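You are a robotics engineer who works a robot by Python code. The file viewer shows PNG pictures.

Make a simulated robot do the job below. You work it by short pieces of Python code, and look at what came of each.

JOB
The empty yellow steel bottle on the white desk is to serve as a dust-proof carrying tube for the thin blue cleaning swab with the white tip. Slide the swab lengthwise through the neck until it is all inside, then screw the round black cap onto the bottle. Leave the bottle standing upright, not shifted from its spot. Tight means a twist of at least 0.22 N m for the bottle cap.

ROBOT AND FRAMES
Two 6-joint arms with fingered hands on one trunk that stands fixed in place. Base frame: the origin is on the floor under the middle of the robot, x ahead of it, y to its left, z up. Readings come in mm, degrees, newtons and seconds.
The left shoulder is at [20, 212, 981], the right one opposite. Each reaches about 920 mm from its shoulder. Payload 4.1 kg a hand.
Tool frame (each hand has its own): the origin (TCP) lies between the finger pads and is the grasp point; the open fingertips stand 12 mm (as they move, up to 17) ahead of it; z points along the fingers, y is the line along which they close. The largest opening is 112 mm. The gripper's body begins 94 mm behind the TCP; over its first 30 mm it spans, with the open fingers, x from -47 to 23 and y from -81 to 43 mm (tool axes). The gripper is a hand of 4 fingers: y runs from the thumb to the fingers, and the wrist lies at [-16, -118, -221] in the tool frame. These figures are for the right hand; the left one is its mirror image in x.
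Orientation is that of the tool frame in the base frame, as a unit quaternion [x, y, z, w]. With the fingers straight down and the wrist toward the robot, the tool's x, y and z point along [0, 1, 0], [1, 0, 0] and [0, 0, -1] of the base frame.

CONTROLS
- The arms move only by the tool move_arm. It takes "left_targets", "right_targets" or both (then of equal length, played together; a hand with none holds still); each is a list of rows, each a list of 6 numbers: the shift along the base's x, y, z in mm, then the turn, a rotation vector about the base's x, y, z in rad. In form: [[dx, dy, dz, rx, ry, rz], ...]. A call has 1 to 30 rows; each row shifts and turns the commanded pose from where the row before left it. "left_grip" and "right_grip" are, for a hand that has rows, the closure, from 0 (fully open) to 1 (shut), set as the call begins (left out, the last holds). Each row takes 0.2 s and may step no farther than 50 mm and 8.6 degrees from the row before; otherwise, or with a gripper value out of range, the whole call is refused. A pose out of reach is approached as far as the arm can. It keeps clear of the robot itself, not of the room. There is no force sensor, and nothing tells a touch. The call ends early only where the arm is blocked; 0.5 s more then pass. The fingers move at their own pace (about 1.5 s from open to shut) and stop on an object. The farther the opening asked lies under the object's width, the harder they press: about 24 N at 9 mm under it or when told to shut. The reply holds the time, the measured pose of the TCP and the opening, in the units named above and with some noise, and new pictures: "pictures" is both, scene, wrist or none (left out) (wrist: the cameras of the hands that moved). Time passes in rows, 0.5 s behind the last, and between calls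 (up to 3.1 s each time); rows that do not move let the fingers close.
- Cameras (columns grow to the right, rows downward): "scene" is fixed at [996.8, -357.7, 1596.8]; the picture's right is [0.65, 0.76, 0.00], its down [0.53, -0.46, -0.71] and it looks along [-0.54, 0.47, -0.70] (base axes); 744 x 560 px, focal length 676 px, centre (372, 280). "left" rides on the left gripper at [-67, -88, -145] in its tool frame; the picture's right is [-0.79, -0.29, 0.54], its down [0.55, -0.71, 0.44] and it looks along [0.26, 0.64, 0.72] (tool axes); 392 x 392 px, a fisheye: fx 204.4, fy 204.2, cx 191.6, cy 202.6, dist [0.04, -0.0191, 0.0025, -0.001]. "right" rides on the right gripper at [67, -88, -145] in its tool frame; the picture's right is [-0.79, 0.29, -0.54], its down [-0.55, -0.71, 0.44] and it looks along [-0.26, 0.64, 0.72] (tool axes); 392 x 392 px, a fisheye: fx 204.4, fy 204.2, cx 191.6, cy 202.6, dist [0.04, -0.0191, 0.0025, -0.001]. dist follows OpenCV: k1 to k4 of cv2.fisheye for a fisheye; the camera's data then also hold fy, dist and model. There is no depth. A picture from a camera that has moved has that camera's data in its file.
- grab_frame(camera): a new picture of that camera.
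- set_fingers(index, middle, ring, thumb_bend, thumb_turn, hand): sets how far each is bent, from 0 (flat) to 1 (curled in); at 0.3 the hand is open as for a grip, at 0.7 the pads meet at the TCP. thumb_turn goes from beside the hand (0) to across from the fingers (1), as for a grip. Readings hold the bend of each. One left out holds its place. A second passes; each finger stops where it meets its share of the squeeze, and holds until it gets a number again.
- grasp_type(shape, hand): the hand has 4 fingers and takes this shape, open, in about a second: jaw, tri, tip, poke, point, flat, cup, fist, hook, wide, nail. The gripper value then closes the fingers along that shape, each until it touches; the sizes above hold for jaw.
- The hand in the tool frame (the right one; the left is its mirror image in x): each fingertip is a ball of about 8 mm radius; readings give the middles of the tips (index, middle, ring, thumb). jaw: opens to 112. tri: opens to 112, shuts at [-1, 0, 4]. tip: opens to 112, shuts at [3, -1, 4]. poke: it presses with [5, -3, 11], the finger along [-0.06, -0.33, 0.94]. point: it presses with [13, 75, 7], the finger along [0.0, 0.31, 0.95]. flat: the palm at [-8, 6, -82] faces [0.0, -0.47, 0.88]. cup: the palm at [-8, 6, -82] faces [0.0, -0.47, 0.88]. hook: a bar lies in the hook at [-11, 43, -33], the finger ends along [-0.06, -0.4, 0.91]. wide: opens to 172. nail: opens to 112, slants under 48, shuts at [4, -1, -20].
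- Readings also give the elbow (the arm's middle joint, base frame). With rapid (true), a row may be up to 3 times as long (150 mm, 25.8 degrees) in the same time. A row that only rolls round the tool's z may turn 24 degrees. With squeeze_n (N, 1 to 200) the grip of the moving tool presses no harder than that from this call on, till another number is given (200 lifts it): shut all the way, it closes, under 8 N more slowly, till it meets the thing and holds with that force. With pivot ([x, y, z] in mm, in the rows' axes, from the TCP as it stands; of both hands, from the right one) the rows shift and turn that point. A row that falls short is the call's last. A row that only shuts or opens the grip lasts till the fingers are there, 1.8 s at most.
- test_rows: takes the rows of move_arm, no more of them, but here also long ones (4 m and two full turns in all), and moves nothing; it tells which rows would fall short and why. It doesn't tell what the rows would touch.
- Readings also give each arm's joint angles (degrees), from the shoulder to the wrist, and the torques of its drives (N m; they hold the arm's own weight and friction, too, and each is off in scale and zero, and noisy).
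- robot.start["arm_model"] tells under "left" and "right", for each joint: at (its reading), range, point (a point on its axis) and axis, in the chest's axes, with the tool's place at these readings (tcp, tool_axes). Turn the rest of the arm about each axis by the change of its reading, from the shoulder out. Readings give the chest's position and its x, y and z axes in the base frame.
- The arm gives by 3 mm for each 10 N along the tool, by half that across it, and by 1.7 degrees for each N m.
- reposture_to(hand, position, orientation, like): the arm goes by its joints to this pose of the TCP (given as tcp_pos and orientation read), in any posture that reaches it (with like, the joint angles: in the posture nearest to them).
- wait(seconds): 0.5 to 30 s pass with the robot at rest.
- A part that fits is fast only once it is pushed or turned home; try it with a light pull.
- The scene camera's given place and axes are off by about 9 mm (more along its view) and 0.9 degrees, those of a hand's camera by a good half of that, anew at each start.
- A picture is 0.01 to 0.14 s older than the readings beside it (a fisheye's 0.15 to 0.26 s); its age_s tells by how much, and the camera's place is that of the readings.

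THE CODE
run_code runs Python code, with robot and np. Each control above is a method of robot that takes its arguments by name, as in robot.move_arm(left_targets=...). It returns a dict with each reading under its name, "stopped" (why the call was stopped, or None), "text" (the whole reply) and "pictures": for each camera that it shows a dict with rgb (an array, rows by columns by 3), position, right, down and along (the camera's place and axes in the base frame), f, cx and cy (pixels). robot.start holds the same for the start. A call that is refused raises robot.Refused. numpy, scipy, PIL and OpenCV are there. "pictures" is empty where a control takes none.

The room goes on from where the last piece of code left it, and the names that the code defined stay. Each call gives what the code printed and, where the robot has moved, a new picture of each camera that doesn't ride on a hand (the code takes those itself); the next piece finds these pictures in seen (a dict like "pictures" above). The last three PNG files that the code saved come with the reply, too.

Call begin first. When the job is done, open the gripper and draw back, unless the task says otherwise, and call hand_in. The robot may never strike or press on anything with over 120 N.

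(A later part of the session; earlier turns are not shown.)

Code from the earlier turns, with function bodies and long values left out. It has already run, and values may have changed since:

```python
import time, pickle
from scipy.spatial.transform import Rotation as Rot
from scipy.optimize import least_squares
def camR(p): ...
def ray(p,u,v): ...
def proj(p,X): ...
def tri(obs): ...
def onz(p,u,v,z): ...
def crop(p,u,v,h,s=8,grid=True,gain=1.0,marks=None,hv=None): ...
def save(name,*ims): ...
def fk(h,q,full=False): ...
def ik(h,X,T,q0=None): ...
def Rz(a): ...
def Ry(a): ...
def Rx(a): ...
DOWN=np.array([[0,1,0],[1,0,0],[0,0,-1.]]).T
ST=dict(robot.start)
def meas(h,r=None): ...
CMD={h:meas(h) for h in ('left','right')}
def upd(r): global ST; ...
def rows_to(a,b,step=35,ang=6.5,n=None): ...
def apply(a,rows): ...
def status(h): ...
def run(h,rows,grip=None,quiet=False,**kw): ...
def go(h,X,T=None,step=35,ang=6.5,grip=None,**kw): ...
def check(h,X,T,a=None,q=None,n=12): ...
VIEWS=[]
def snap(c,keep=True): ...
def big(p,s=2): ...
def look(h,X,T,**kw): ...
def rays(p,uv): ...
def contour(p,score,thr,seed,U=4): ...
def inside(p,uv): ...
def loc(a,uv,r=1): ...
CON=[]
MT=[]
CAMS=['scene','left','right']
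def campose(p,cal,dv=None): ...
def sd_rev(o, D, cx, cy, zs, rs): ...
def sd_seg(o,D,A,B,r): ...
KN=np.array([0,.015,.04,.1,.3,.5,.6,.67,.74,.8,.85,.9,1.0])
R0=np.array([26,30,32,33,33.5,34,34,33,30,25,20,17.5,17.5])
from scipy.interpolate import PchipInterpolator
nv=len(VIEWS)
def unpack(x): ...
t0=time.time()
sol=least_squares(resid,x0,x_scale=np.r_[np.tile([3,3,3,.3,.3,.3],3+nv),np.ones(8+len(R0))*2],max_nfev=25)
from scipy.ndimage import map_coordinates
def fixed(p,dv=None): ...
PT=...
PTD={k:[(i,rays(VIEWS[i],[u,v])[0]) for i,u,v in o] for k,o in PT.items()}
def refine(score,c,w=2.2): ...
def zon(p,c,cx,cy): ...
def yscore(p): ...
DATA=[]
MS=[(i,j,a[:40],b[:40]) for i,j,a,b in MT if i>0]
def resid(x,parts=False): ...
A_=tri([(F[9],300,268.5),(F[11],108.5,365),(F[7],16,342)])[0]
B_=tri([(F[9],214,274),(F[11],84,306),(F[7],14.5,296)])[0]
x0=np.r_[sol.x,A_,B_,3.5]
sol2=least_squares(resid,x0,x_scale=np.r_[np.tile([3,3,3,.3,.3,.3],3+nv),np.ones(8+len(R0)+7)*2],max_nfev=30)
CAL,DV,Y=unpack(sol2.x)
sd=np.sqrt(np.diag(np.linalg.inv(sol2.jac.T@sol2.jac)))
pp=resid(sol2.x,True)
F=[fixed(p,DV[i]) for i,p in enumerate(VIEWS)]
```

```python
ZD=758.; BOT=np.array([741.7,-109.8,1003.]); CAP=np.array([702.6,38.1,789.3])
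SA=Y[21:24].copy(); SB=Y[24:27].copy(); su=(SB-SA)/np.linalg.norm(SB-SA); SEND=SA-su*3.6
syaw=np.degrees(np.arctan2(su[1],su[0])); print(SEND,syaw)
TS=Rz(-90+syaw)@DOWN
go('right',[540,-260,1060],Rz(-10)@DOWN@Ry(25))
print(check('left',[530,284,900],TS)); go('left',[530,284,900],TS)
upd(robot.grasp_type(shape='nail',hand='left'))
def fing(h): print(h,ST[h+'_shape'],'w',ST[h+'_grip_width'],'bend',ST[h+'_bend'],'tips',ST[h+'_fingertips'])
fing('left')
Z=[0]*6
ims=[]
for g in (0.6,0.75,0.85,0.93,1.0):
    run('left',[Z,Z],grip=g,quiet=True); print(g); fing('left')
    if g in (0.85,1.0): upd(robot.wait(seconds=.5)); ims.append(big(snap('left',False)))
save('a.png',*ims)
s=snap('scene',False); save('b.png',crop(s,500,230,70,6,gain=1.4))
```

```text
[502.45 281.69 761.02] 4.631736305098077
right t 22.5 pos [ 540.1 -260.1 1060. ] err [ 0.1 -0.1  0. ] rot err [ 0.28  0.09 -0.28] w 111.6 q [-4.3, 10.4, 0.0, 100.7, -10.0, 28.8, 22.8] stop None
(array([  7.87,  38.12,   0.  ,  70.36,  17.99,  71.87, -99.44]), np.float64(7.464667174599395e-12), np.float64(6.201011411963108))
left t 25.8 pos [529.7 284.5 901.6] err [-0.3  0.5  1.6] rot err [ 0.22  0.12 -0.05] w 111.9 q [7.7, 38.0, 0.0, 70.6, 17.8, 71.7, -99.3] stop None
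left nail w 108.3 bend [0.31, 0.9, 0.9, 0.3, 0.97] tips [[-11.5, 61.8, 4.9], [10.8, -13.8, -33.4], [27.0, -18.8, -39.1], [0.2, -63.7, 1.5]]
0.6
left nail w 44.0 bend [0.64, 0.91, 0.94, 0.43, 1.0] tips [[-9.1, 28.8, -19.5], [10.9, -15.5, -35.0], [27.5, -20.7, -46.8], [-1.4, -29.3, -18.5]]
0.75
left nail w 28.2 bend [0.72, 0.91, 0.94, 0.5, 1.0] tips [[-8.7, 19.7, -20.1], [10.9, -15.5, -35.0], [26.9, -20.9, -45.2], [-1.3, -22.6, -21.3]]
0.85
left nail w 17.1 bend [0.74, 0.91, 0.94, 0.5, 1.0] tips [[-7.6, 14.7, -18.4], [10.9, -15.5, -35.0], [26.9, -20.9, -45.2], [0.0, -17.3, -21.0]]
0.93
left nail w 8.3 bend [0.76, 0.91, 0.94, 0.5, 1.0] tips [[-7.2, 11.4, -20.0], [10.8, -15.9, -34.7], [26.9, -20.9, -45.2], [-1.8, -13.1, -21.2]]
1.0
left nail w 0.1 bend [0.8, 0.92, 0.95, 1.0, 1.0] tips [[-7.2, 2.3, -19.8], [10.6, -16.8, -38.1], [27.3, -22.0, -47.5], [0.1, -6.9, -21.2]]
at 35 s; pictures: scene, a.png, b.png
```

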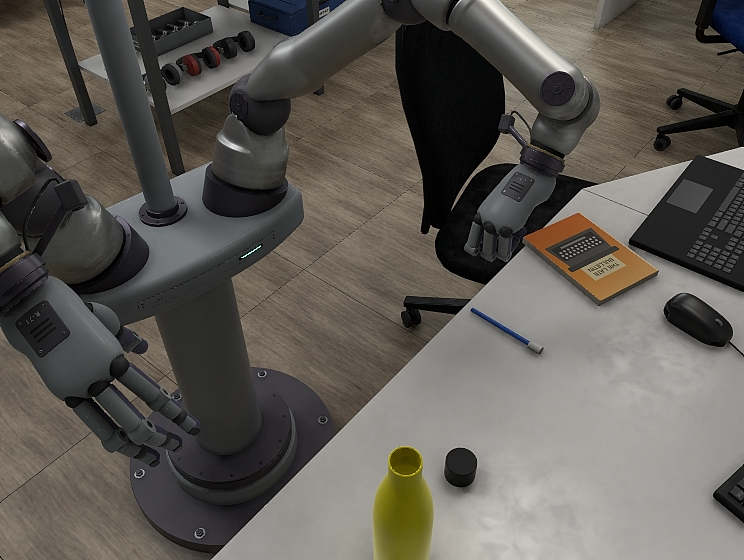

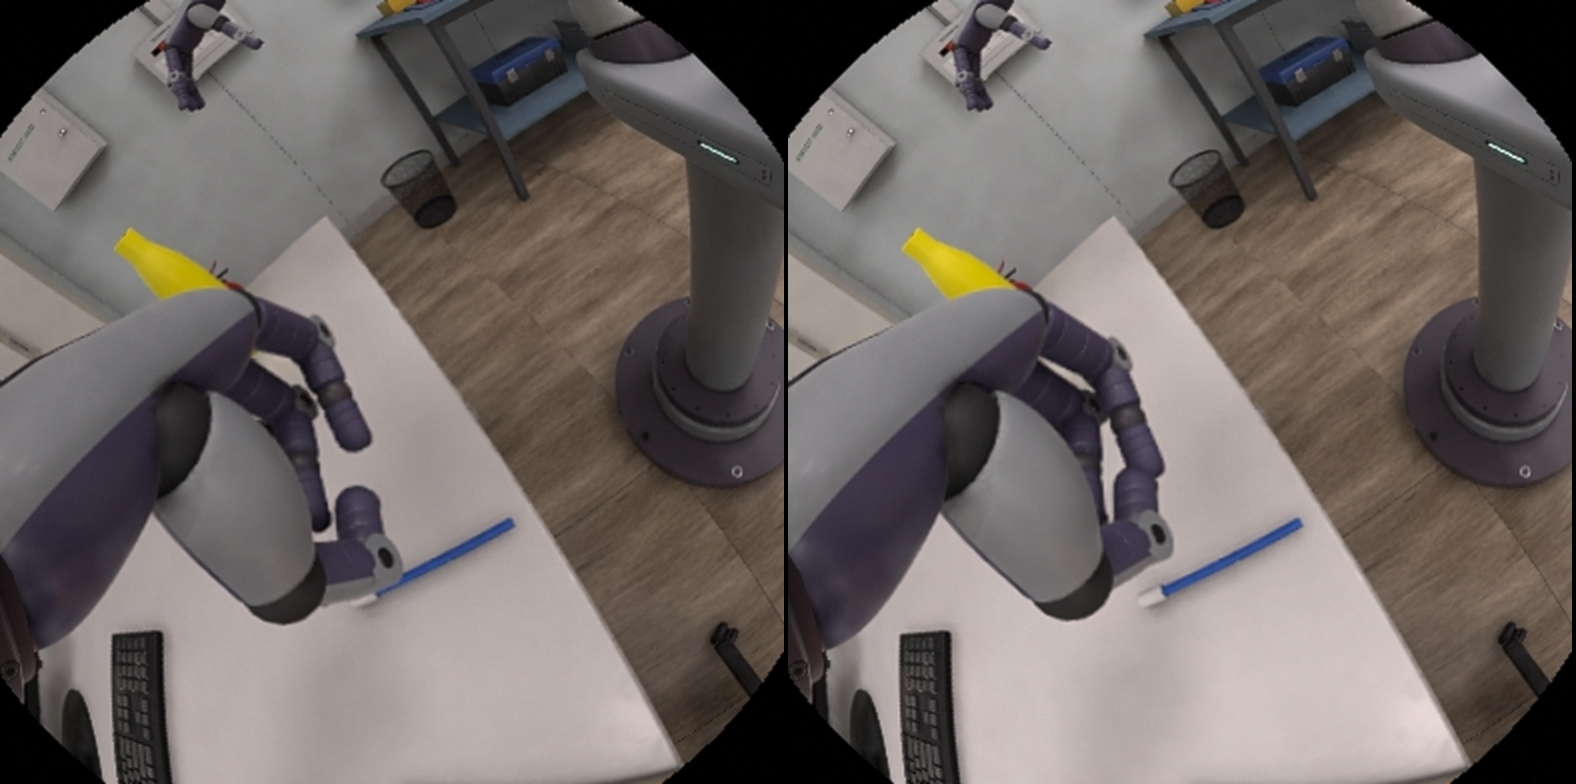

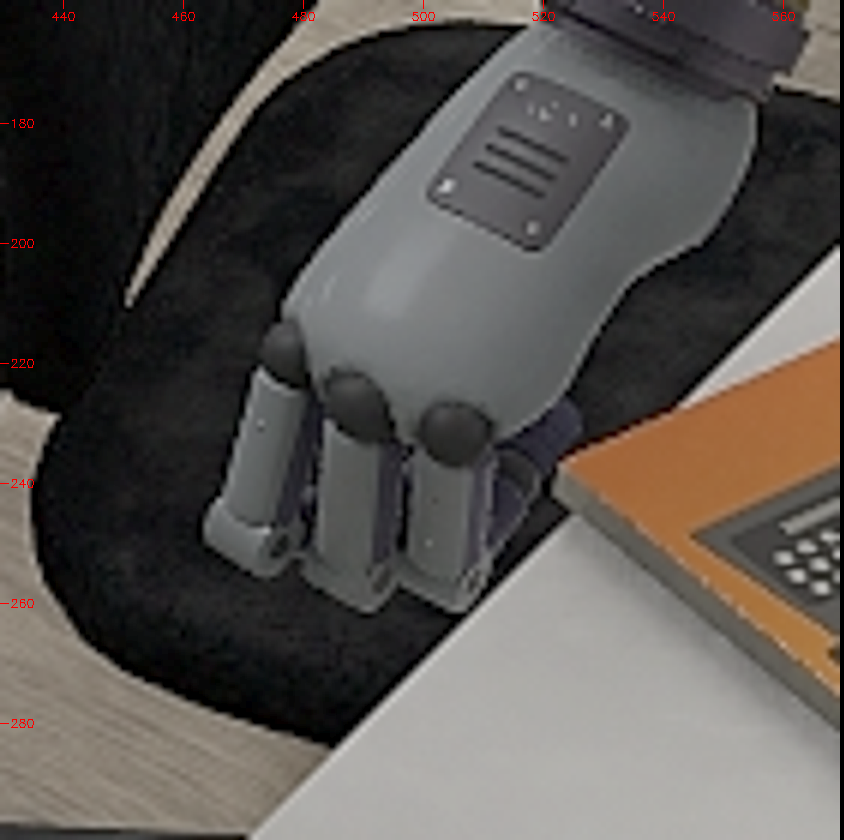

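```python
run('left',[Z,Z],grip=0.84,quiet=True); fing('left')
PIN=np.array([-4,-1.3,-19.7])
G=SEND+su*30
def tcp_for(Xp,T,pin): return np.array(Xp,float)-T@pin
Xg=tcp_for([G[0],G[1],ZD+30],TS,PIN); print(Xg,check('left',Xg,TS))
go('left',Xg+[0,0,40],TS,step=25); go('left',Xg,TS,step=12); upd(robot.wait(seconds=.5)); fing('left'); status('left'); print(ST['left_joint torques'])
def tips(h):
    X,T=meas(h); return X+np.array(ST[h+'_fingertips'])@T.T
p=snap('left',False); s=snap('scene',False); pf=fixed(p); sf=fixed(s)
line=SEND+np.linspace(0,118,12)[:,None]*su
print(tips('left'))
mk=np.vstack([line,tips('left')])
save('a.png',crop(p,200,240,80,5,marks=proj(pf,mk)),crop(s,495,300,60,6,marks=proj(sf,mk),gain=1.3))
```

```text
left nail w 18.2 bend [0.74, 0.91, 0.94, 0.5, 1.0] tips [[-7.4, 15.8, -18.8], [11.3, -16.3, -34.4], [26.5, -20.9, -45.8], [0.3, -18.3, -20.6]]
[536.43 283.14 768.3 ] (array([  12.46,   49.33,    0.  ,   73.94,   19.96,   59.21, -109.01]), np.float64(1.0492861284254131e-12), np.float64(1.2279299654665294))
left t 37.7 pos [536.  281.1 807.7] err [-0.43 -2.04 -0.6 ] rot err [ 0.12 -0.11  0.07] w 18.2 q [10.9, 45.5, 0.0, 73.9, 19.3, 62.4, -105.9] stop None
left t 39.0 pos [535.1 282.5 767.4] err [-1.33 -0.64 -0.9 ] rot err [ 0.12 -0.11 -0.05] w 18.2 q [12.3, 49.2, 0.0, 74.4, 19.9, 58.9, -108.8] stop None
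left nail w 18.2 bend [0.74, 0.91, 0.94, 0.5, 1.0] tips [[-7.4, 15.8, -18.8], [11.3, -16.3, -34.4], [26.5, -20.9, -45.8], [0.3, -18.3, -20.6]]
left t 39.5 pos [535.2 282.6 767.5] err [-1.23 -0.54 -0.8 ] rot err [ 0.12 -0.11  0.07] w 18.2 q [12.3, 49.2, 0.0, 74.4, 19.9, 58.8, -108.8] stop None
[-7.57, -23.91, -0.04, -5.57, 0.16, 0.45, 0.07]
[[529.08 266.21 786.25]
 [545.06 299.7  801.95]
 [559.81 305.51 813.4 ]
 [533.96 300.82 788.14]]
at 39 s; pictures: scene, a.png
```

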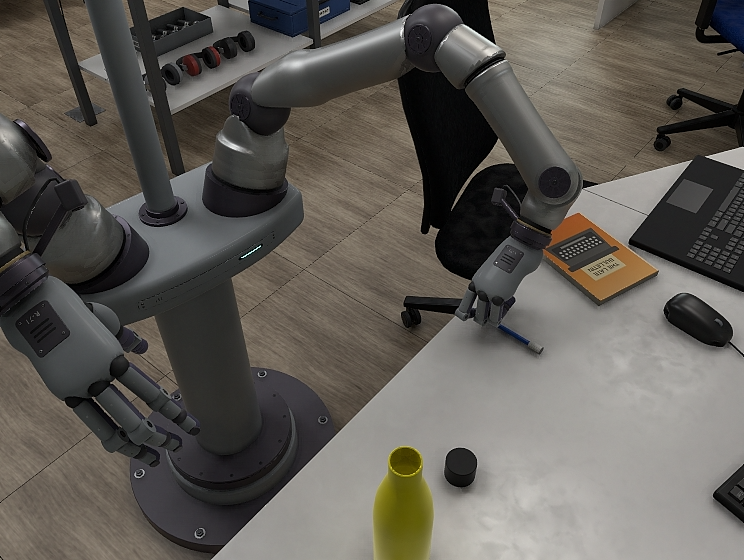

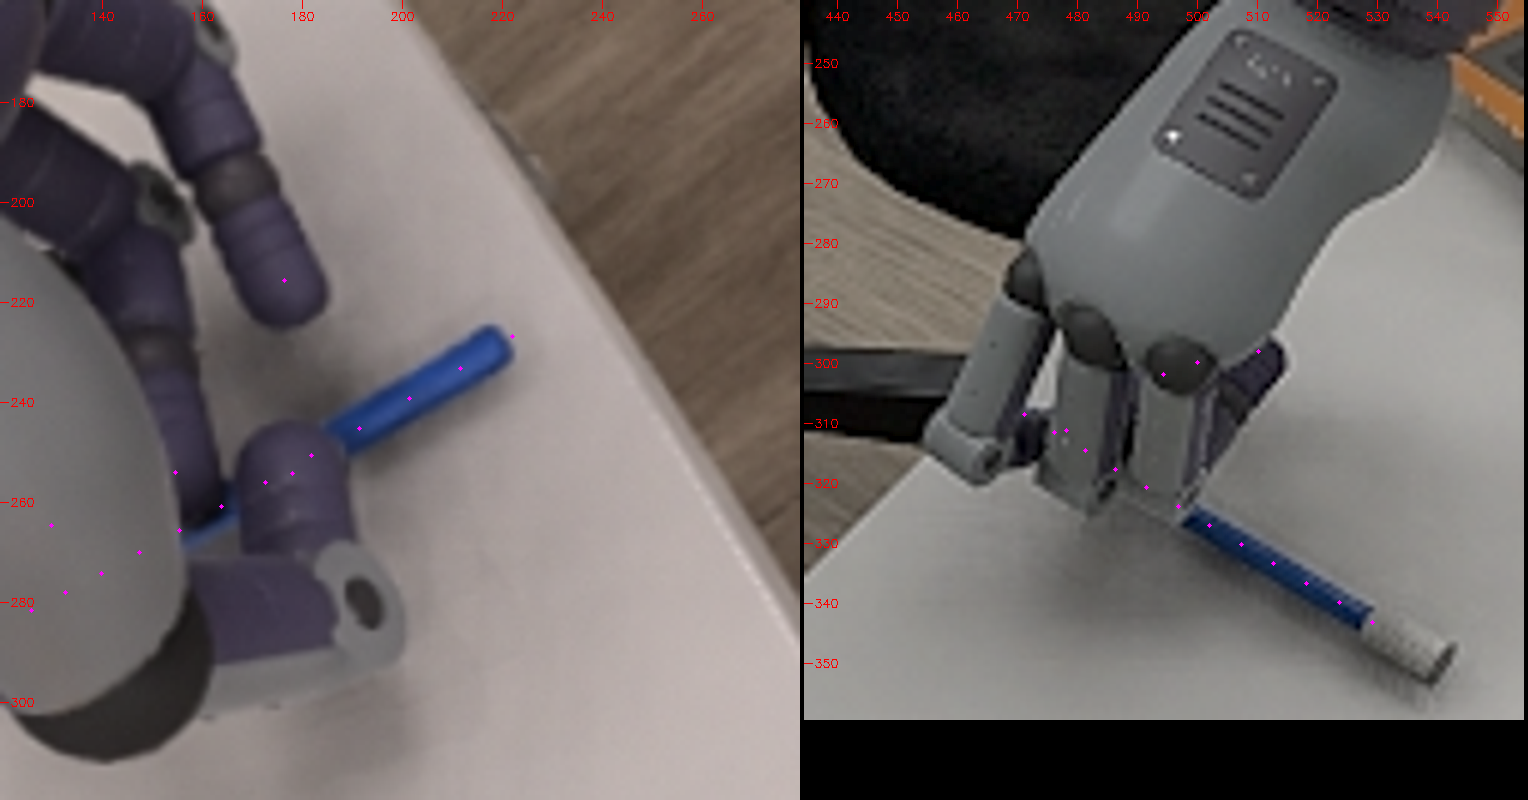

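```python
def avg(h,n=3):
    Xs=[];ts=[];fs=[]
    for i in range(n):
        upd(robot.wait(seconds=.5)); Xs.append(meas(h)[0]); ts.append(ST[h+'_joint torques']); fs.append(ST[h+'_fingertips'])
    return np.mean(Xs,0),np.mean(ts,0),np.mean(fs,0)
for z in (757,753,750,748):
    X=CMD['left'][0].copy(); X[2]=z; X[0]=537.2; X[1]=283.6
    go('left',X,step=4,quiet=True); a,t,f=avg('left',2); print(z,a,t,f[0],f[3],ST['left_grip_width'])
p=snap('left',False); pf=fixed(p); mk=np.vstack([line,tips('left')])
save('a.png',crop(p,190,235,50,8,marks=proj(pf,mk)))
```

```text
757 [536.45 282.35 756.55] [ -7.61 -23.87  -0.03  -5.53   0.17   0.46   0.05] [ -7.4  15.8 -18.8] [  0.3 -18.3 -20.6] 18.2
753 [536.55 283.1  753.65] [ -7.6  -23.95   0.    -5.55   0.17   0.48   0.05] [ -7.4  15.8 -18.8] [  0.3 -18.3 -20.6] 18.2
750 [536.   283.6  750.45] [ -7.62 -23.86  -0.02  -5.54   0.18   0.46   0.07] [ -7.4  15.8 -18.8] [  0.3 -18.3 -20.6] 18.2
748 [536.2  282.55 750.15] [ -7.17 -23.    -0.01  -5.48  -0.04   0.36   0.04] [ -7.4  15.9 -20. ] [  0.3 -18.3 -20.6] 18.3
at 46 s; pictures: scene, a.png
```

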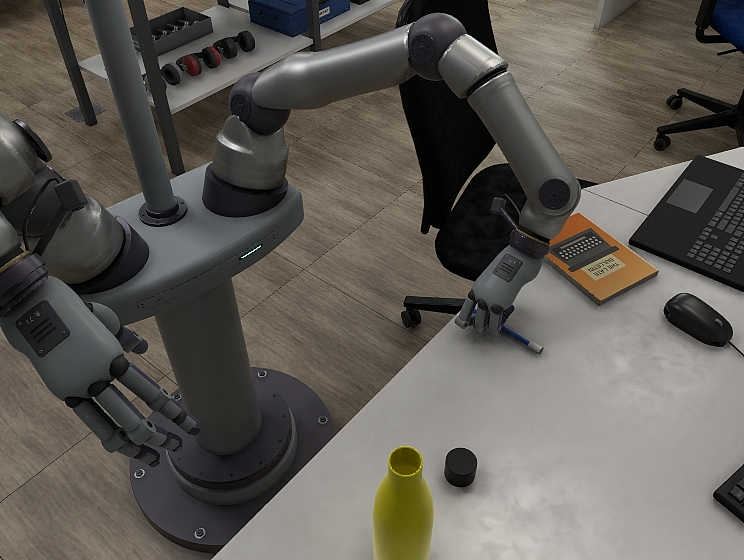

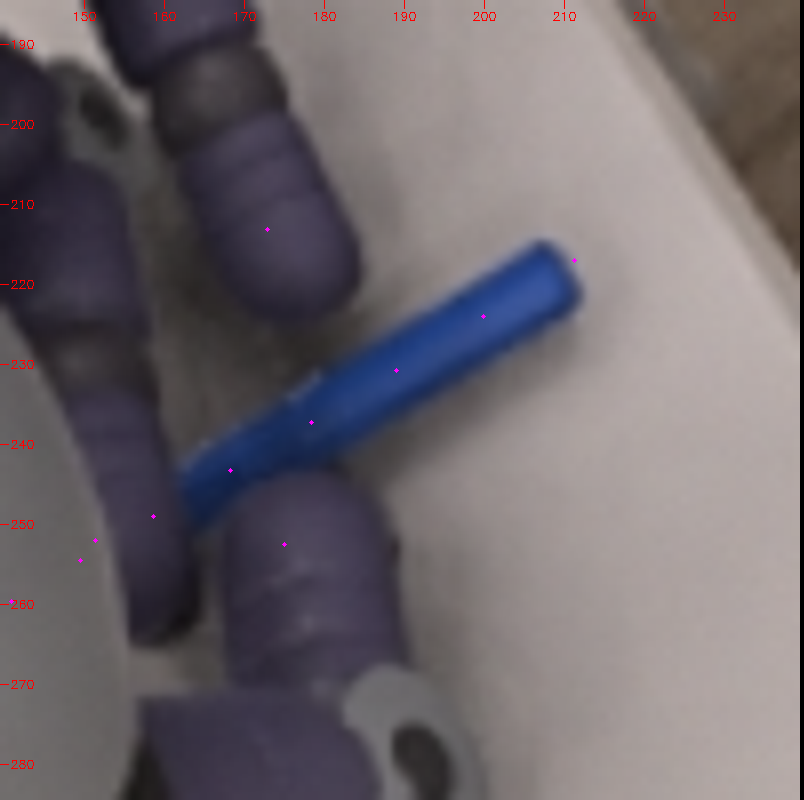

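```python
run('left',[Z],grip=1.0,squeeze_n=5); fing('left')
upd(robot.wait(seconds=1.0)); fing('left'); print(ST['left_joint torques'])
p1=snap('left',False)
run('left',[[0,0,4,0,0,0]]+[[0,0,8,0,0,0]]*4); upd(robot.wait(seconds=.5)); fing('left')
p=snap('left',False); s=snap('scene',False)
save('a.png',crop(p1,180,235,50,6),crop(p,180,235,50,6))
save('b.png',crop(s,510,310,60,7,gain=1.3))
```

```text
left t 47.1 pos [536.2 282.8 749.8] err [-1.  -0.8  1.8] rot err [ 0.12 -0.11  0.07] w 4.6 q [13.1, 51.2, 0.0, 74.0, 20.2, 57.5, -110.2] stop None
left nail w 4.6 bend [0.78, 0.94, 0.96, 0.5, 1.0] tips [[-7.4, 7.4, -21.7], [10.5, -17.9, -41.6], [27.6, -22.8, -50.9], [-0.9, -11.3, -21.1]]
left nail w 3.1 bend [0.78, 1.0, 1.0, 1.0, 1.0] tips [[-6.9, 6.5, -20.8], [11.1, -20.0, -50.4], [28.5, -24.0, -60.5], [-0.6, -10.4, -21.7]]
[-7.8, -22.07, -0.05, -5.01, 0.25, 0.4, 0.05]
left t 49.5 pos [536.7 282.  784.2] err [-0.5 -1.6  0.2] rot err [ 0.12 -0.11  0.07] w 2.9 q [11.7, 47.8, 0.0, 74.0, 19.6, 60.3, -107.6] stop None
left nail w 2.9 bend [0.78, 1.0, 1.0, 1.0, 1.0] tips [[-6.9, 6.5, -20.8], [11.1, -20.0, -50.4], [28.5, -24.0, -60.5], [-0.6, -10.4, -21.7]]
at 50 s; pictures: scene, a.png, b.png
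```

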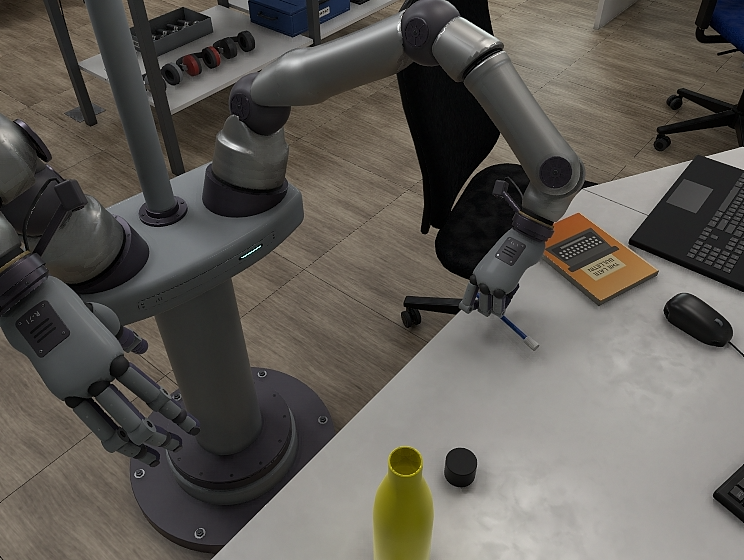

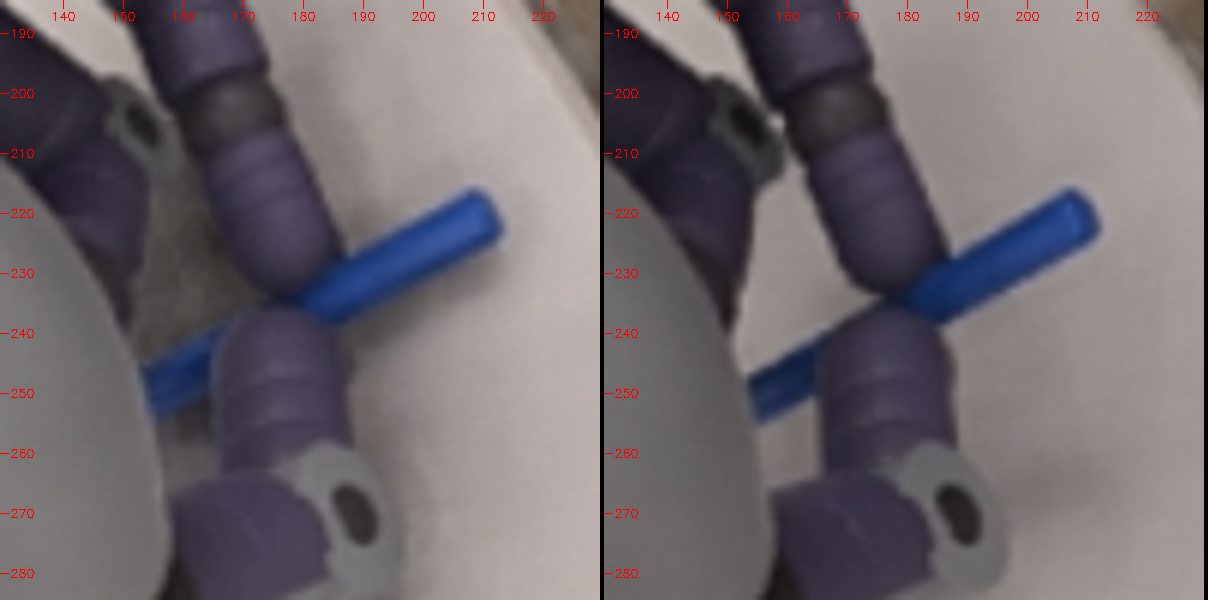

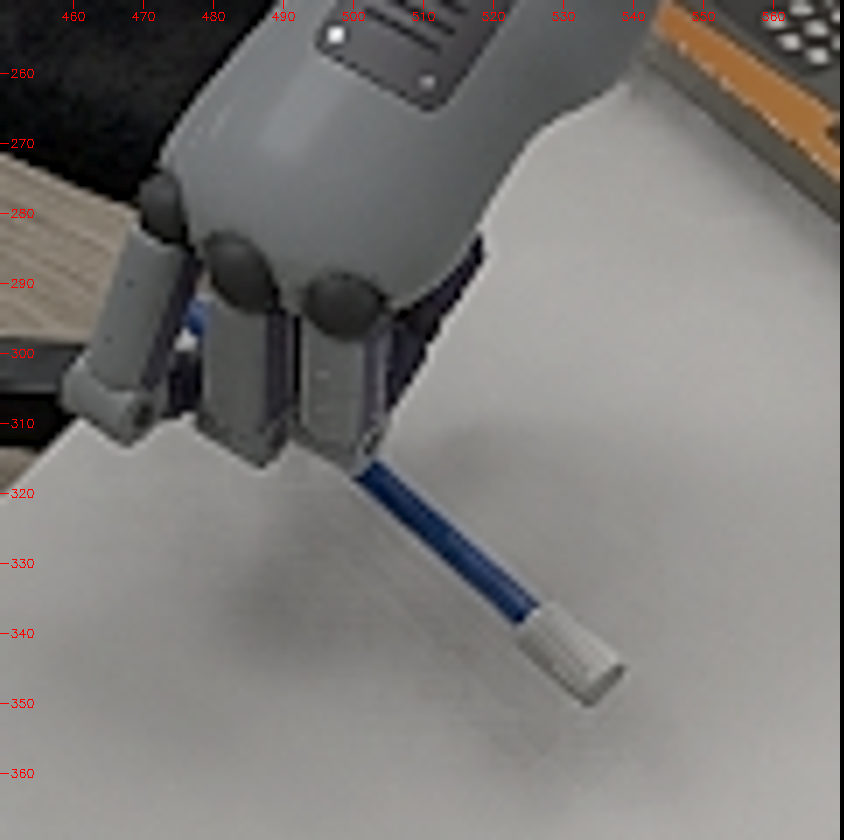

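```python
run('left',[[0,0,8,0,0,0]]*3+[[6,-3,12,0,0,0]]*6); upd(robot.wait(seconds=.5)); fing('left')
p=snap('left',False); s=snap('scene',False); r_=snap('right',False)
save('a.png',crop(p,180,235,50,6),crop(s,535,280,60,6,gain=1.3))
save('b.png',big(r_))
```

```text
left t 52.1 pos [571.1 266.4 880.3] err [-2.1  0.8  0.3] rot err [ 0.12 -0.11  0.07] w 3.6 q [6.2, 46.1, 0.0, 59.7, 17.6, 73.9, -96.7] stop None
left nail w 3.6 bend [0.78, 1.0, 1.0, 1.0, 1.0] tips [[-6.9, 6.5, -20.8], [11.1, -20.0, -50.4], [28.0, -24.1, -61.3], [-0.6, -10.4, -21.7]]
at 53 s; pictures: scene, a.png, b.png
```

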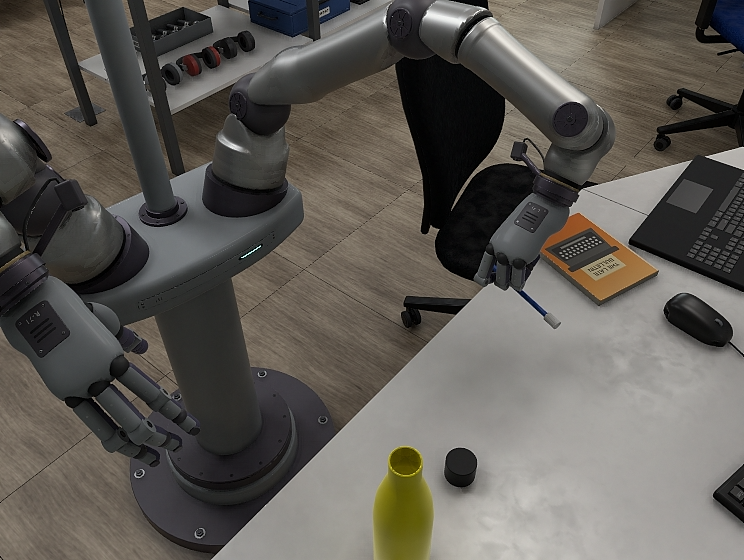

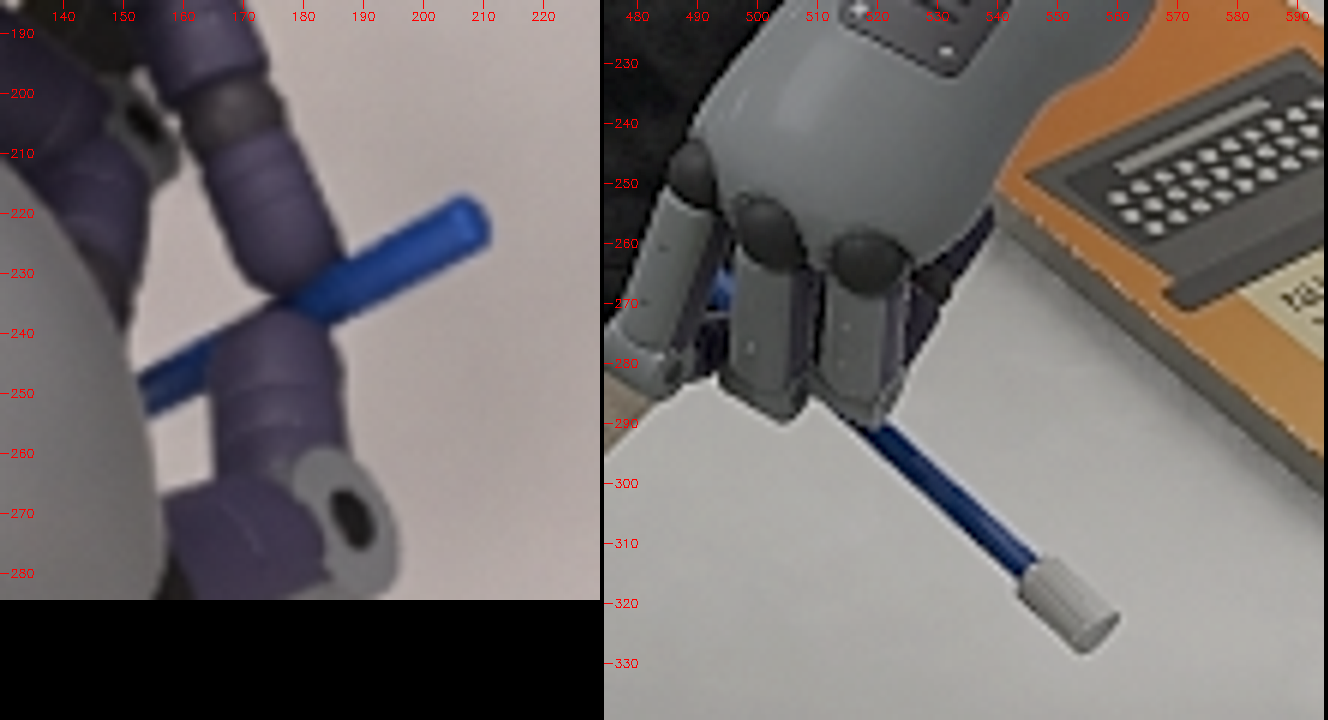

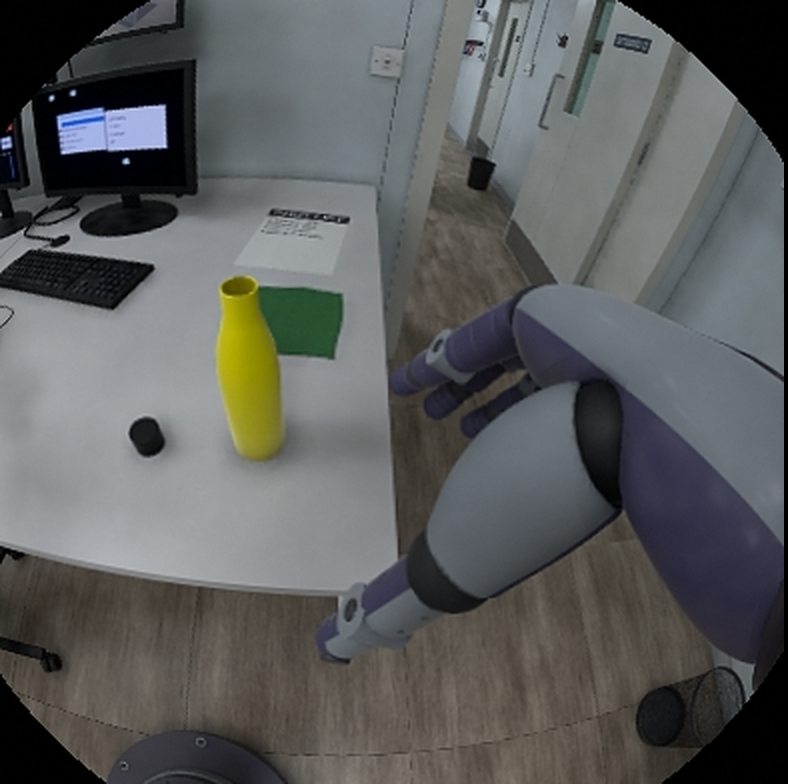

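```python
X,T=meas('left'); sf=fixed(s); pf=fixed(p)
# tip in the tool frame from the scene ray and the known length
o,d=ray(sf,556.5,325); c=X+T@np.array([-4,-2,-14.])
for t in np.arange(850,1100,10.):
    Q=o+d*t
    if 95<np.linalg.norm(Q-c)<118: print(T.T@(Q-X),np.linalg.norm(Q-c))
def path_check(h,poses,q=None,show=3):
    q=ST[h+'_joint angles'] if q is None else q
    for k,(X,T) in enumerate(poses):
        q2,e=ik(h,np.array(X,float),T,q); dq=np.abs(q2-np.array(q)).max(); q=q2
        if k%show==0 or k==len(poses)-1 or e>.5 or dq>14: print(k,np.array(X).round(0),q.round(0),round(e,1),round(dq,1),fk(h,q,True)[2][[3,5]].ravel().round(0))
    return q
def rows_path(h,poses):
    a=CMD[h]; rows=[]
    for X,T in poses:
        b=(np.array(X,float),T); rows+=rows_to(a,b,45,8); a=b
    return rows
X0=CMD['left'][0]; N=28
poses=[]
for k in range(1,N+1):
    u=k/N; u=u*u*(3-2*u)*.5+u*.5
    poses.append((X0+(np.array([670,90,1080])-X0)*u,Rz((-90+syaw)*(1-u)+(-5)*u)@DOWN@Ry(-90*u)))
q=path_check('left',poses)
q=path_check('left',[(np.array([670,90,1080])+(np.array([742,-120,1130])-np.array([670,90,1080]))*u,Rz(-5+13*u)@DOWN@Ry(-90)) for u in np.linspace(0,1,8)],q)
```

```text
[108.42  29.4  -11.1 ] 116.75720360178069
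[105.75  22.97  -3.92] 113.00307565737828
[103.08  16.54   3.26] 110.03247531136738
[100.41  10.11  10.44] 107.91012991497226
[97.74  3.69 17.62] 106.68667514448876
[95.06 -2.74 24.8 ] 106.3931255697715
[92.39 -9.17 31.97] 107.03713226551172
[ 89.72 -15.6   39.15] 108.60201747087466
[ 87.05 -22.03  46.33] 111.04885732804131
[ 84.38 -28.46  53.51] 114.321035811364
0 [575. 262. 884.] [  6.  47.   0.  57.  18.  76. -94.] 0.0 3.1 [ 316.  318. 1183.  585.  382. 1105.]
3 [583. 248. 900.] [  5.  51.   0.  47.  18.  83. -81.] 0.0 4.5 [ 332.  306. 1165.  606.  375. 1116.]
6 [593. 230. 921.] [  4.  58.   0.  30.  21.  94. -65.] 0.0 6.9 [ 355.  290. 1129.  630.  371. 1126.]
8 [601. 216. 936.] [  4.  67.   0.   8.  25. 106. -51.] 2.4 12.1 [ 376.  273. 1077.  640.  371. 1129.]
9 [605. 209. 945.] [  4.  67.   0.   7.  27. 106. -45.] 6.3 5.3 [ 376.  274. 1077.  640.  372. 1130.]
10 [609. 201. 953.] [  4.  67.   0.   7.  29. 105. -40.] 9.4 5.3 [ 376.  275. 1077.  639.  374. 1130.]
11 [613. 193. 962.] [  5.  67.   0.   6.  31. 105. -35.] 11.5 5.4 [ 376.  277. 1076.  639.  376. 1129.]
12 [617. 186. 971.] [  5.  67.   0.   6.  34. 104. -29.] 12.4 5.3 [ 376.  279. 1074.  639.  378. 1127.]
13 [622. 178. 980.] [  5.  67.   0.   5.  37. 103. -24.] 12.2 5.2 [ 376.  281. 1073.  639.  379. 1124.]
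14 [626. 170. 989.] [  6.  68.   0.   5.  40. 102. -19.] 10.7 5.0 [ 376.  283. 1070.  639.  381. 1120.]
15 [630. 162. 998.] [  6.  68.   0.   4.  42. 101. -15.] 8.1 4.7 [ 377.  284. 1068.  639.  381. 1117.]
16 [ 634.  154. 1007.] [  6.  68.   0.   4.  45.  99. -10.] 4.5 4.4 [ 377.  285. 1065.  640.  381. 1113.]
18 [ 643.  140. 1024.] [  7.  61.   0.  22.  50.  88. -11.] 0.0 17.3 [ 361.  301. 1106.  634.  378. 1104.]
21 [ 654.  119. 1047.] [  7.  53.   0.  41.  59.  74. -13.] 0.0 5.4 [ 338.  315. 1148.  610.  363. 1088.]
24 [ 663.  102. 1066.] [  7.  49.   0.  53.  71.  65. -17.] 0.0 3.7 [ 323.  321. 1171.  588.  342. 1074.]
27 [ 670.   90. 1080.] [  7.  47.   0.  61.  81.  60. -22.] 0.0 3.1 [ 316.  322. 1182.  572.  321. 1064.]
0 [ 670.   90. 1080.] [  7.  47.   0.  61.  81.  60. -22.] 0.0 0.0 [ 316.  322. 1182.  572.  321. 1064.]
3 [ 701.    0. 1101.] [ -3.  49.   0.  60.  86.  45. -24.] 0.0 4.8 [ 324.  270. 1191.  580.  220. 1085.]
6 [ 732.  -90. 1123.] [-13.  54.   0.  52.  89.  31. -21.] 0.0 4.9 [ 335.  208. 1183.  590.  117. 1106.]
7 [ 742. -120. 1130.] [-17.  57.   0.  47.  86.  26. -17.] 0.0 5.0 [ 338.  182. 1176.  594.   83. 1114.]
at 53 s; pictures: none, as the robot has not moved
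```

```python
poses=[]
for k in range(1,15):
    u=k/14; poses.append((X0+(np.array([600,190,940])-X0)*u,Rz((-90+syaw)*(1-u)+(-15)*u)@DOWN@Ry(-20*u)))
for k in range(1,15):
    u=k/14; poses.append((np.array([600,190,940])*(1-u)+np.array([670,40,1090])*u,Rz(-15+20*u)@DOWN@Ry(-20-55*u)))
q=path_check('left',poses)
rows=rows_path('left',poses); print(len(rows)); print(robot.test_rows(left_targets=[[float(x) for x in r] for r in rows])['text'])
```

```text
0 [575. 260. 884.] [  6.  46.   0.  60.  18.  72. -92.] 0.0 5.0 [ 310.  320. 1192.  577.  380. 1105.]
3 [581. 244. 897.] [  4.  43.   0.  65.  18.  64. -76.] 0.0 5.1 [ 299.  316. 1207.  566.  367. 1116.]
6 [587. 228. 910.] [  3.  40.   0.  70.  18.  56. -61.] 0.0 5.2 [ 286.  313. 1224.  553.  354. 1125.]
9 [592. 212. 923.] [  1.  37.   0.  76.  17.  46. -45.] 0.0 5.5 [ 271.  310. 1241.  536.  337. 1133.]
12 [598. 195. 936.] [ -2.  33.   0.  83.  14.  35. -27.] 0.0 6.4 [ 254.  305. 1258.  517.  317. 1140.]
15 [610. 169. 961.] [ -3.  33.   0.  81.  19.  36. -18.] 0.0 3.5 [ 254.  301. 1259.  519.  309. 1149.]
18 [625. 136. 994.] [ -3.  35.   0.  75.  30.  39. -16.] 0.0 3.5 [ 261.  298. 1254.  529.  305. 1154.]
21 [ 640.  104. 1026.] [ -3.  36.   0.  73.  41.  39. -14.] 0.0 4.0 [ 266.  296. 1250.  533.  295. 1151.]
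24 [ 655.   72. 1058.] [ -3.  37.   0.  72.  55.  38. -16.] 0.0 5.0 [ 271.  293. 1246.  534.  276. 1143.]
27 [ 670.   40. 1090.] [ -4.  38.   0.  72.  73.  35. -22.] 0.0 6.3 [ 277.  287. 1242.  533.  247. 1131.]
28
every row is in reach
left fingertips at the last pose, as now bent (base frame): [[674.0, 58.0, 1102.0], [645.0, 90.0, 1093.0], [639.0, 103.0, 1079.0], [656.0, 59.0, 1096.0]]
at 53 s; pictures: scene
```

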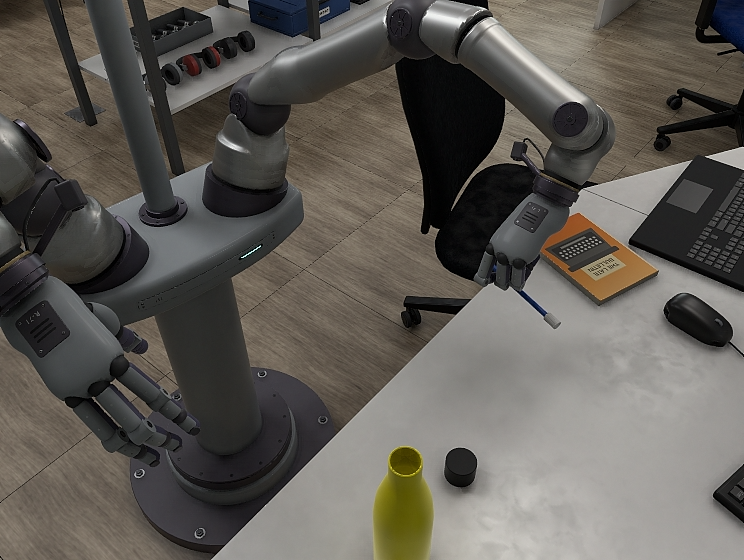

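```python
run('left',rows); upd(robot.wait(seconds=.5)); fing('left')
p=snap('left',False); s=snap('scene',False); r_=snap('right',False)
X,T=meas('left'); c=X+T@np.array([40,0,0.])
save('a.png',crop(p,180,235,50,6),crop(s,*proj(fixed(s),c),70,6,gain=1.3))
save('b.png',big(r_),crop(r_,*proj(fixed(r_),c),40,9,gain=1.3))
```

```text
left t 59.0 pos [ 669.7   38.5 1089.6] err [-0.3 -1.5 -0.4] rot err [ 0.01  0.1  -0.07] w 3.2 q [-4.3, 37.8, 0.0, 72.3, 72.9, 35.2, -22.3] stop None
left nail w 3.2 bend [0.78, 1.0, 1.0, 1.0, 1.0] tips [[-6.9, 6.5, -20.8], [11.1, -20.0, -50.4], [28.0, -24.1, -61.3], [-0.1, -11.2, -21.3]]
at 59 s; pictures: scene, a.png, b.png
```

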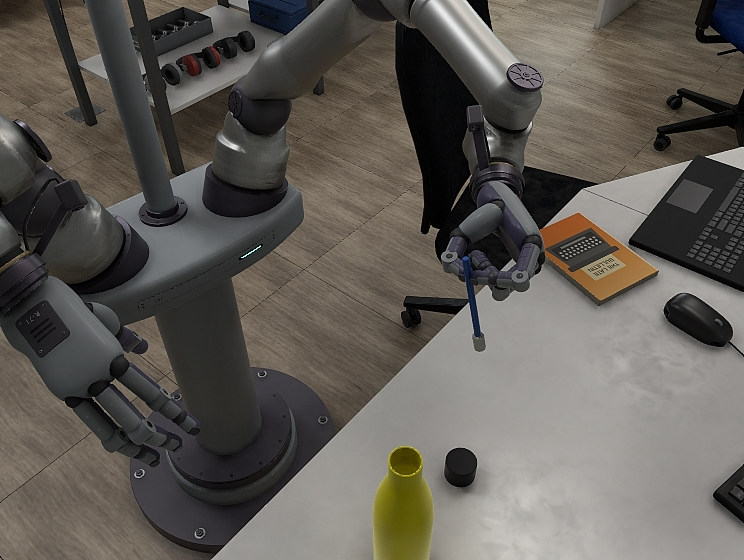

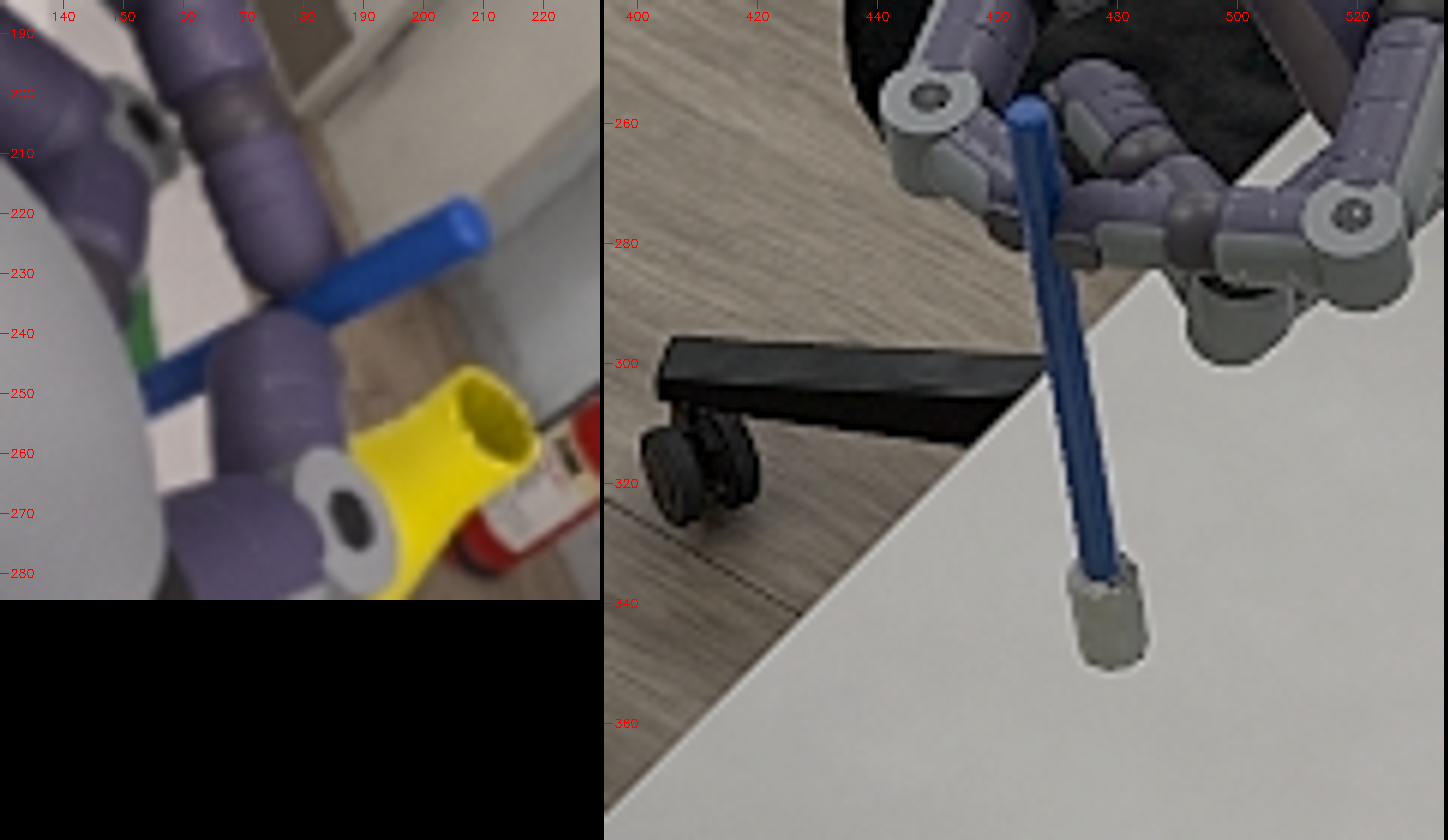

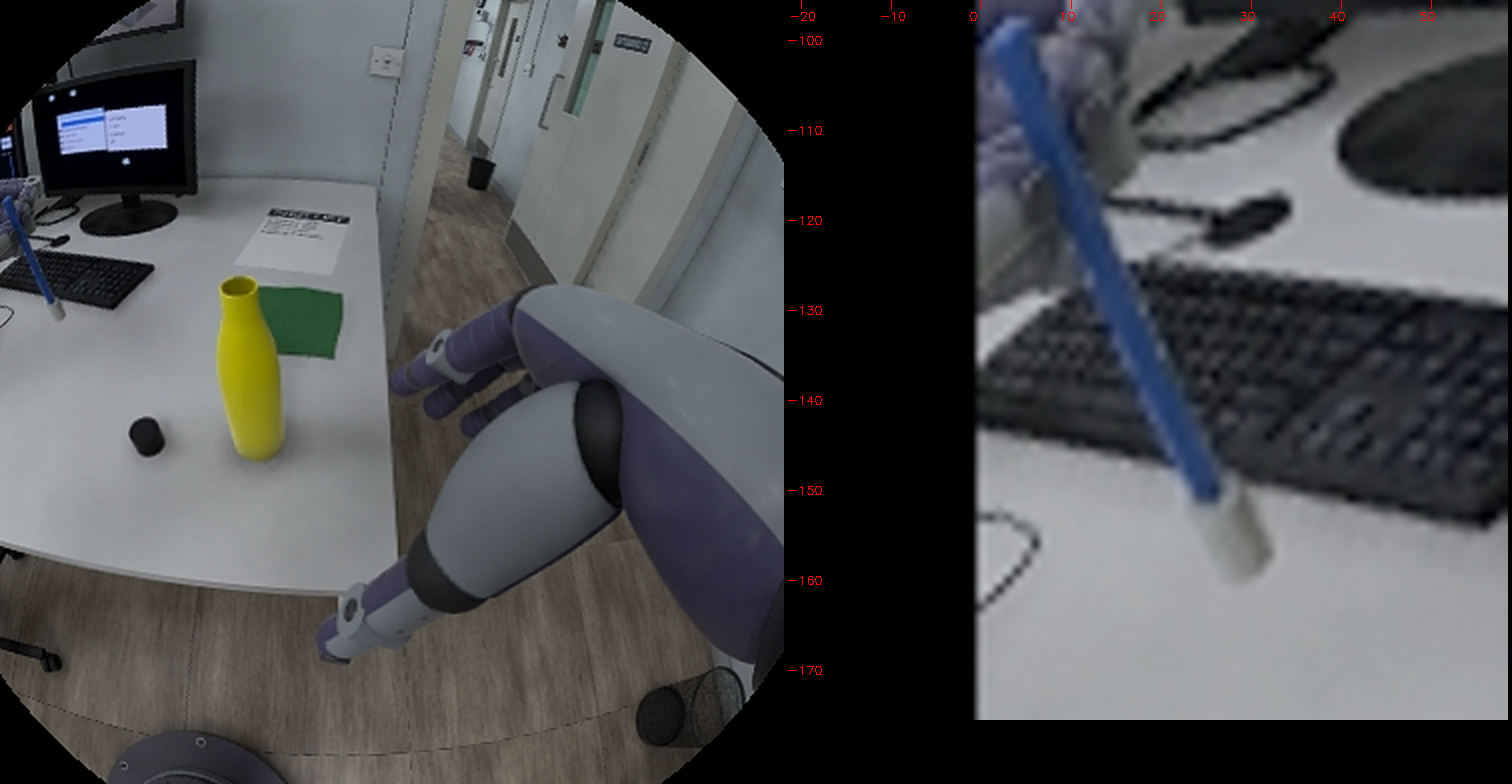

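```python
sf,rf,pf=fixed(s),fixed(r_),fixed(p)
top,e1=tri([(sf,464.8,257.6),(rf,3.8,99.5),(pf,207.2,221.7)]); jun,e2=tri([(sf,477.5,334.8),(rf,25.5,150.3)]); tip,e3=tri([(sf,479.2,346.8),(rf,30,158)])
print(top,e1,jun,e2,tip,e3,np.linalg.norm(tip-top))
top_t,tip_t=T.T@(top-X),T.T@(tip-X); ax_t=(tip_t-top_t)/np.linalg.norm(tip_t-top_t); print(top_t,T.T@(jun-X),tip_t,ax_t,T@ax_t)
def align(a,b):
    w=np.cross(a,b); return Rot.from_rotvec(w/np.linalg.norm(w)*np.arccos(np.clip(a@b,-1,1))).as_matrix()
Tv=align(CMD['left'][1]@ax_t,np.array([0,0,-1.]))@CMD['left'][1]
for dy in (0,8,15,25):
    Ti=Rz(dy)@Tv; print('yaw',dy)
    for zt in (1030,945):
        Xi=np.array([BOT[0],BOT[1],zt])-Ti@tip_t; q,e=ik('left',Xi,Ti,ST['left_joint angles']); print(Xi,q.round(0),round(e,1))
print(Tv)
```

```text
[ 661.55   48.25 1125.4 ] [1.23 0.59 1.07] [ 681.43   64.03 1009.87] [0.58 0.58] [684.81  65.84 988.61] [0.36 0.36] 139.8653360752226
[-32.27  -7.67 -17.44] [82.91 13.58 -0.91] [103.83  17.12   3.16] [0.97 0.18 0.15] [ 0.17  0.13 -0.98]
yaw 0
[ 744.08 -122.07 1134.53] [-21.  59.   0.  34.  40.  33.  32.] 0.0
[ 744.08 -122.07 1049.53] [-17.  62.   0.  43.  58.  28.  10.] 0.0
yaw 8
[ 745.77 -121.62 1134.53] [-24.  54.   0.  47.  37.  18.  36.] 0.0
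[ 745.77 -121.62 1049.53] [-19.  58.   0.  52.  67.  17.   3.] 0.0
yaw 15
[ 747.18 -121.03 1134.53] [-27.  52.   0.  58.  18.   4.  56.] 0.0
[ 747.18 -121.03 1049.53] [-20.  56.   0.  57.  83.   9. -12.] 0.0
yaw 25
[ 749.04 -119.91 1134.53] [-21.  51.   0.  58. 139.  -2. -64.] 0.0
[ 749.04 -119.91 1049.53] [-28.  55.   0.  67.  36. -14.  41.] 0.0
[[-0.19  0.98  0.05]
 [ 0.14  0.08 -0.99]
 [-0.97 -0.18 -0.15]]
at 59 s; pictures: none, as the robot has not moved
```

```python
Ti=Rz(-2)@Tv
def over(zt,off=(0,0)): return np.array([BOT[0]+off[0],BOT[1]+off[1],zt])-Ti@tip_t
Xa=over(1045); Xa[:2]=[690,0]
print(check('left',Xa,Ti)); go('left',Xa,Ti,step=20,ang=3)
go('left',over(1045),Ti,step=20); go('left',over(1028),Ti,step=8); upd(robot.wait(seconds=.5)); fing('left')
def view_ins(name='a.png'):
    global s,r_,p,sf,rf,pf
    p=snap('left',False); s=snap('scene',False); r_=snap('right',False); sf,rf,pf=fixed(s),fixed(r_),fixed(p)
    X,T=meas('left'); c=BOT+[0,0,45]
    ring=BOT+17.3*np.array([[np.cos(a),np.sin(a),0] for a in np.linspace(0,6.28,12)])
    mk=np.vstack([X+T@top_t,X+T@tip_t,BOT,ring])
    save(name,crop(s,*proj(sf,c),45,7,gain=1.3,marks=proj(sf,mk),hv=65),crop(r_,*proj(rf,c),35,9,gain=1.3,marks=proj(rf,mk),hv=50))
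view_ins()
```

```text
(array([-10.6 ,  41.8 ,   0.  ,  57.05,  55.44,  39.1 ,  11.71]), np.float64(5.941014232332092e-13), np.float64(2.9759270361665173))
left t 60.9 pos [ 687.5   -0.9 1150.2] err [-2.5  -0.9   0.67] rot err [-0.1   0.09 -0.03] w 3.2 q [-10.7, 41.5, 0.0, 57.6, 55.6, 39.0, 11.6] stop None
left t 62.6 pos [ 742.6 -122.1 1149.8] err [-1.05  0.04  0.27] rot err [-0.05  0.03 -0.09] w 3.2 q [-21.4, 61.5, 0.0, 26.7, 37.1, 38.7, 36.0] stop None
left t 63.7 pos [ 742.7 -122.3 1131.7] err [-0.95 -0.16 -0.83] rot err [-0.03  0.01  0.13] w 3.2 q [-20.7, 61.0, 0.0, 30.5, 40.6, 36.5, 31.7] stop None
left nail w 3.2 bend [0.78, 1.0, 1.0, 1.0, 1.0] tips [[-6.9, 6.5, -20.8], [11.1, -20.0, -50.4], [28.0, -24.1, -61.3], [-0.1, -11.2, -21.3]]
at 64 s; pictures: scene, a.png
```

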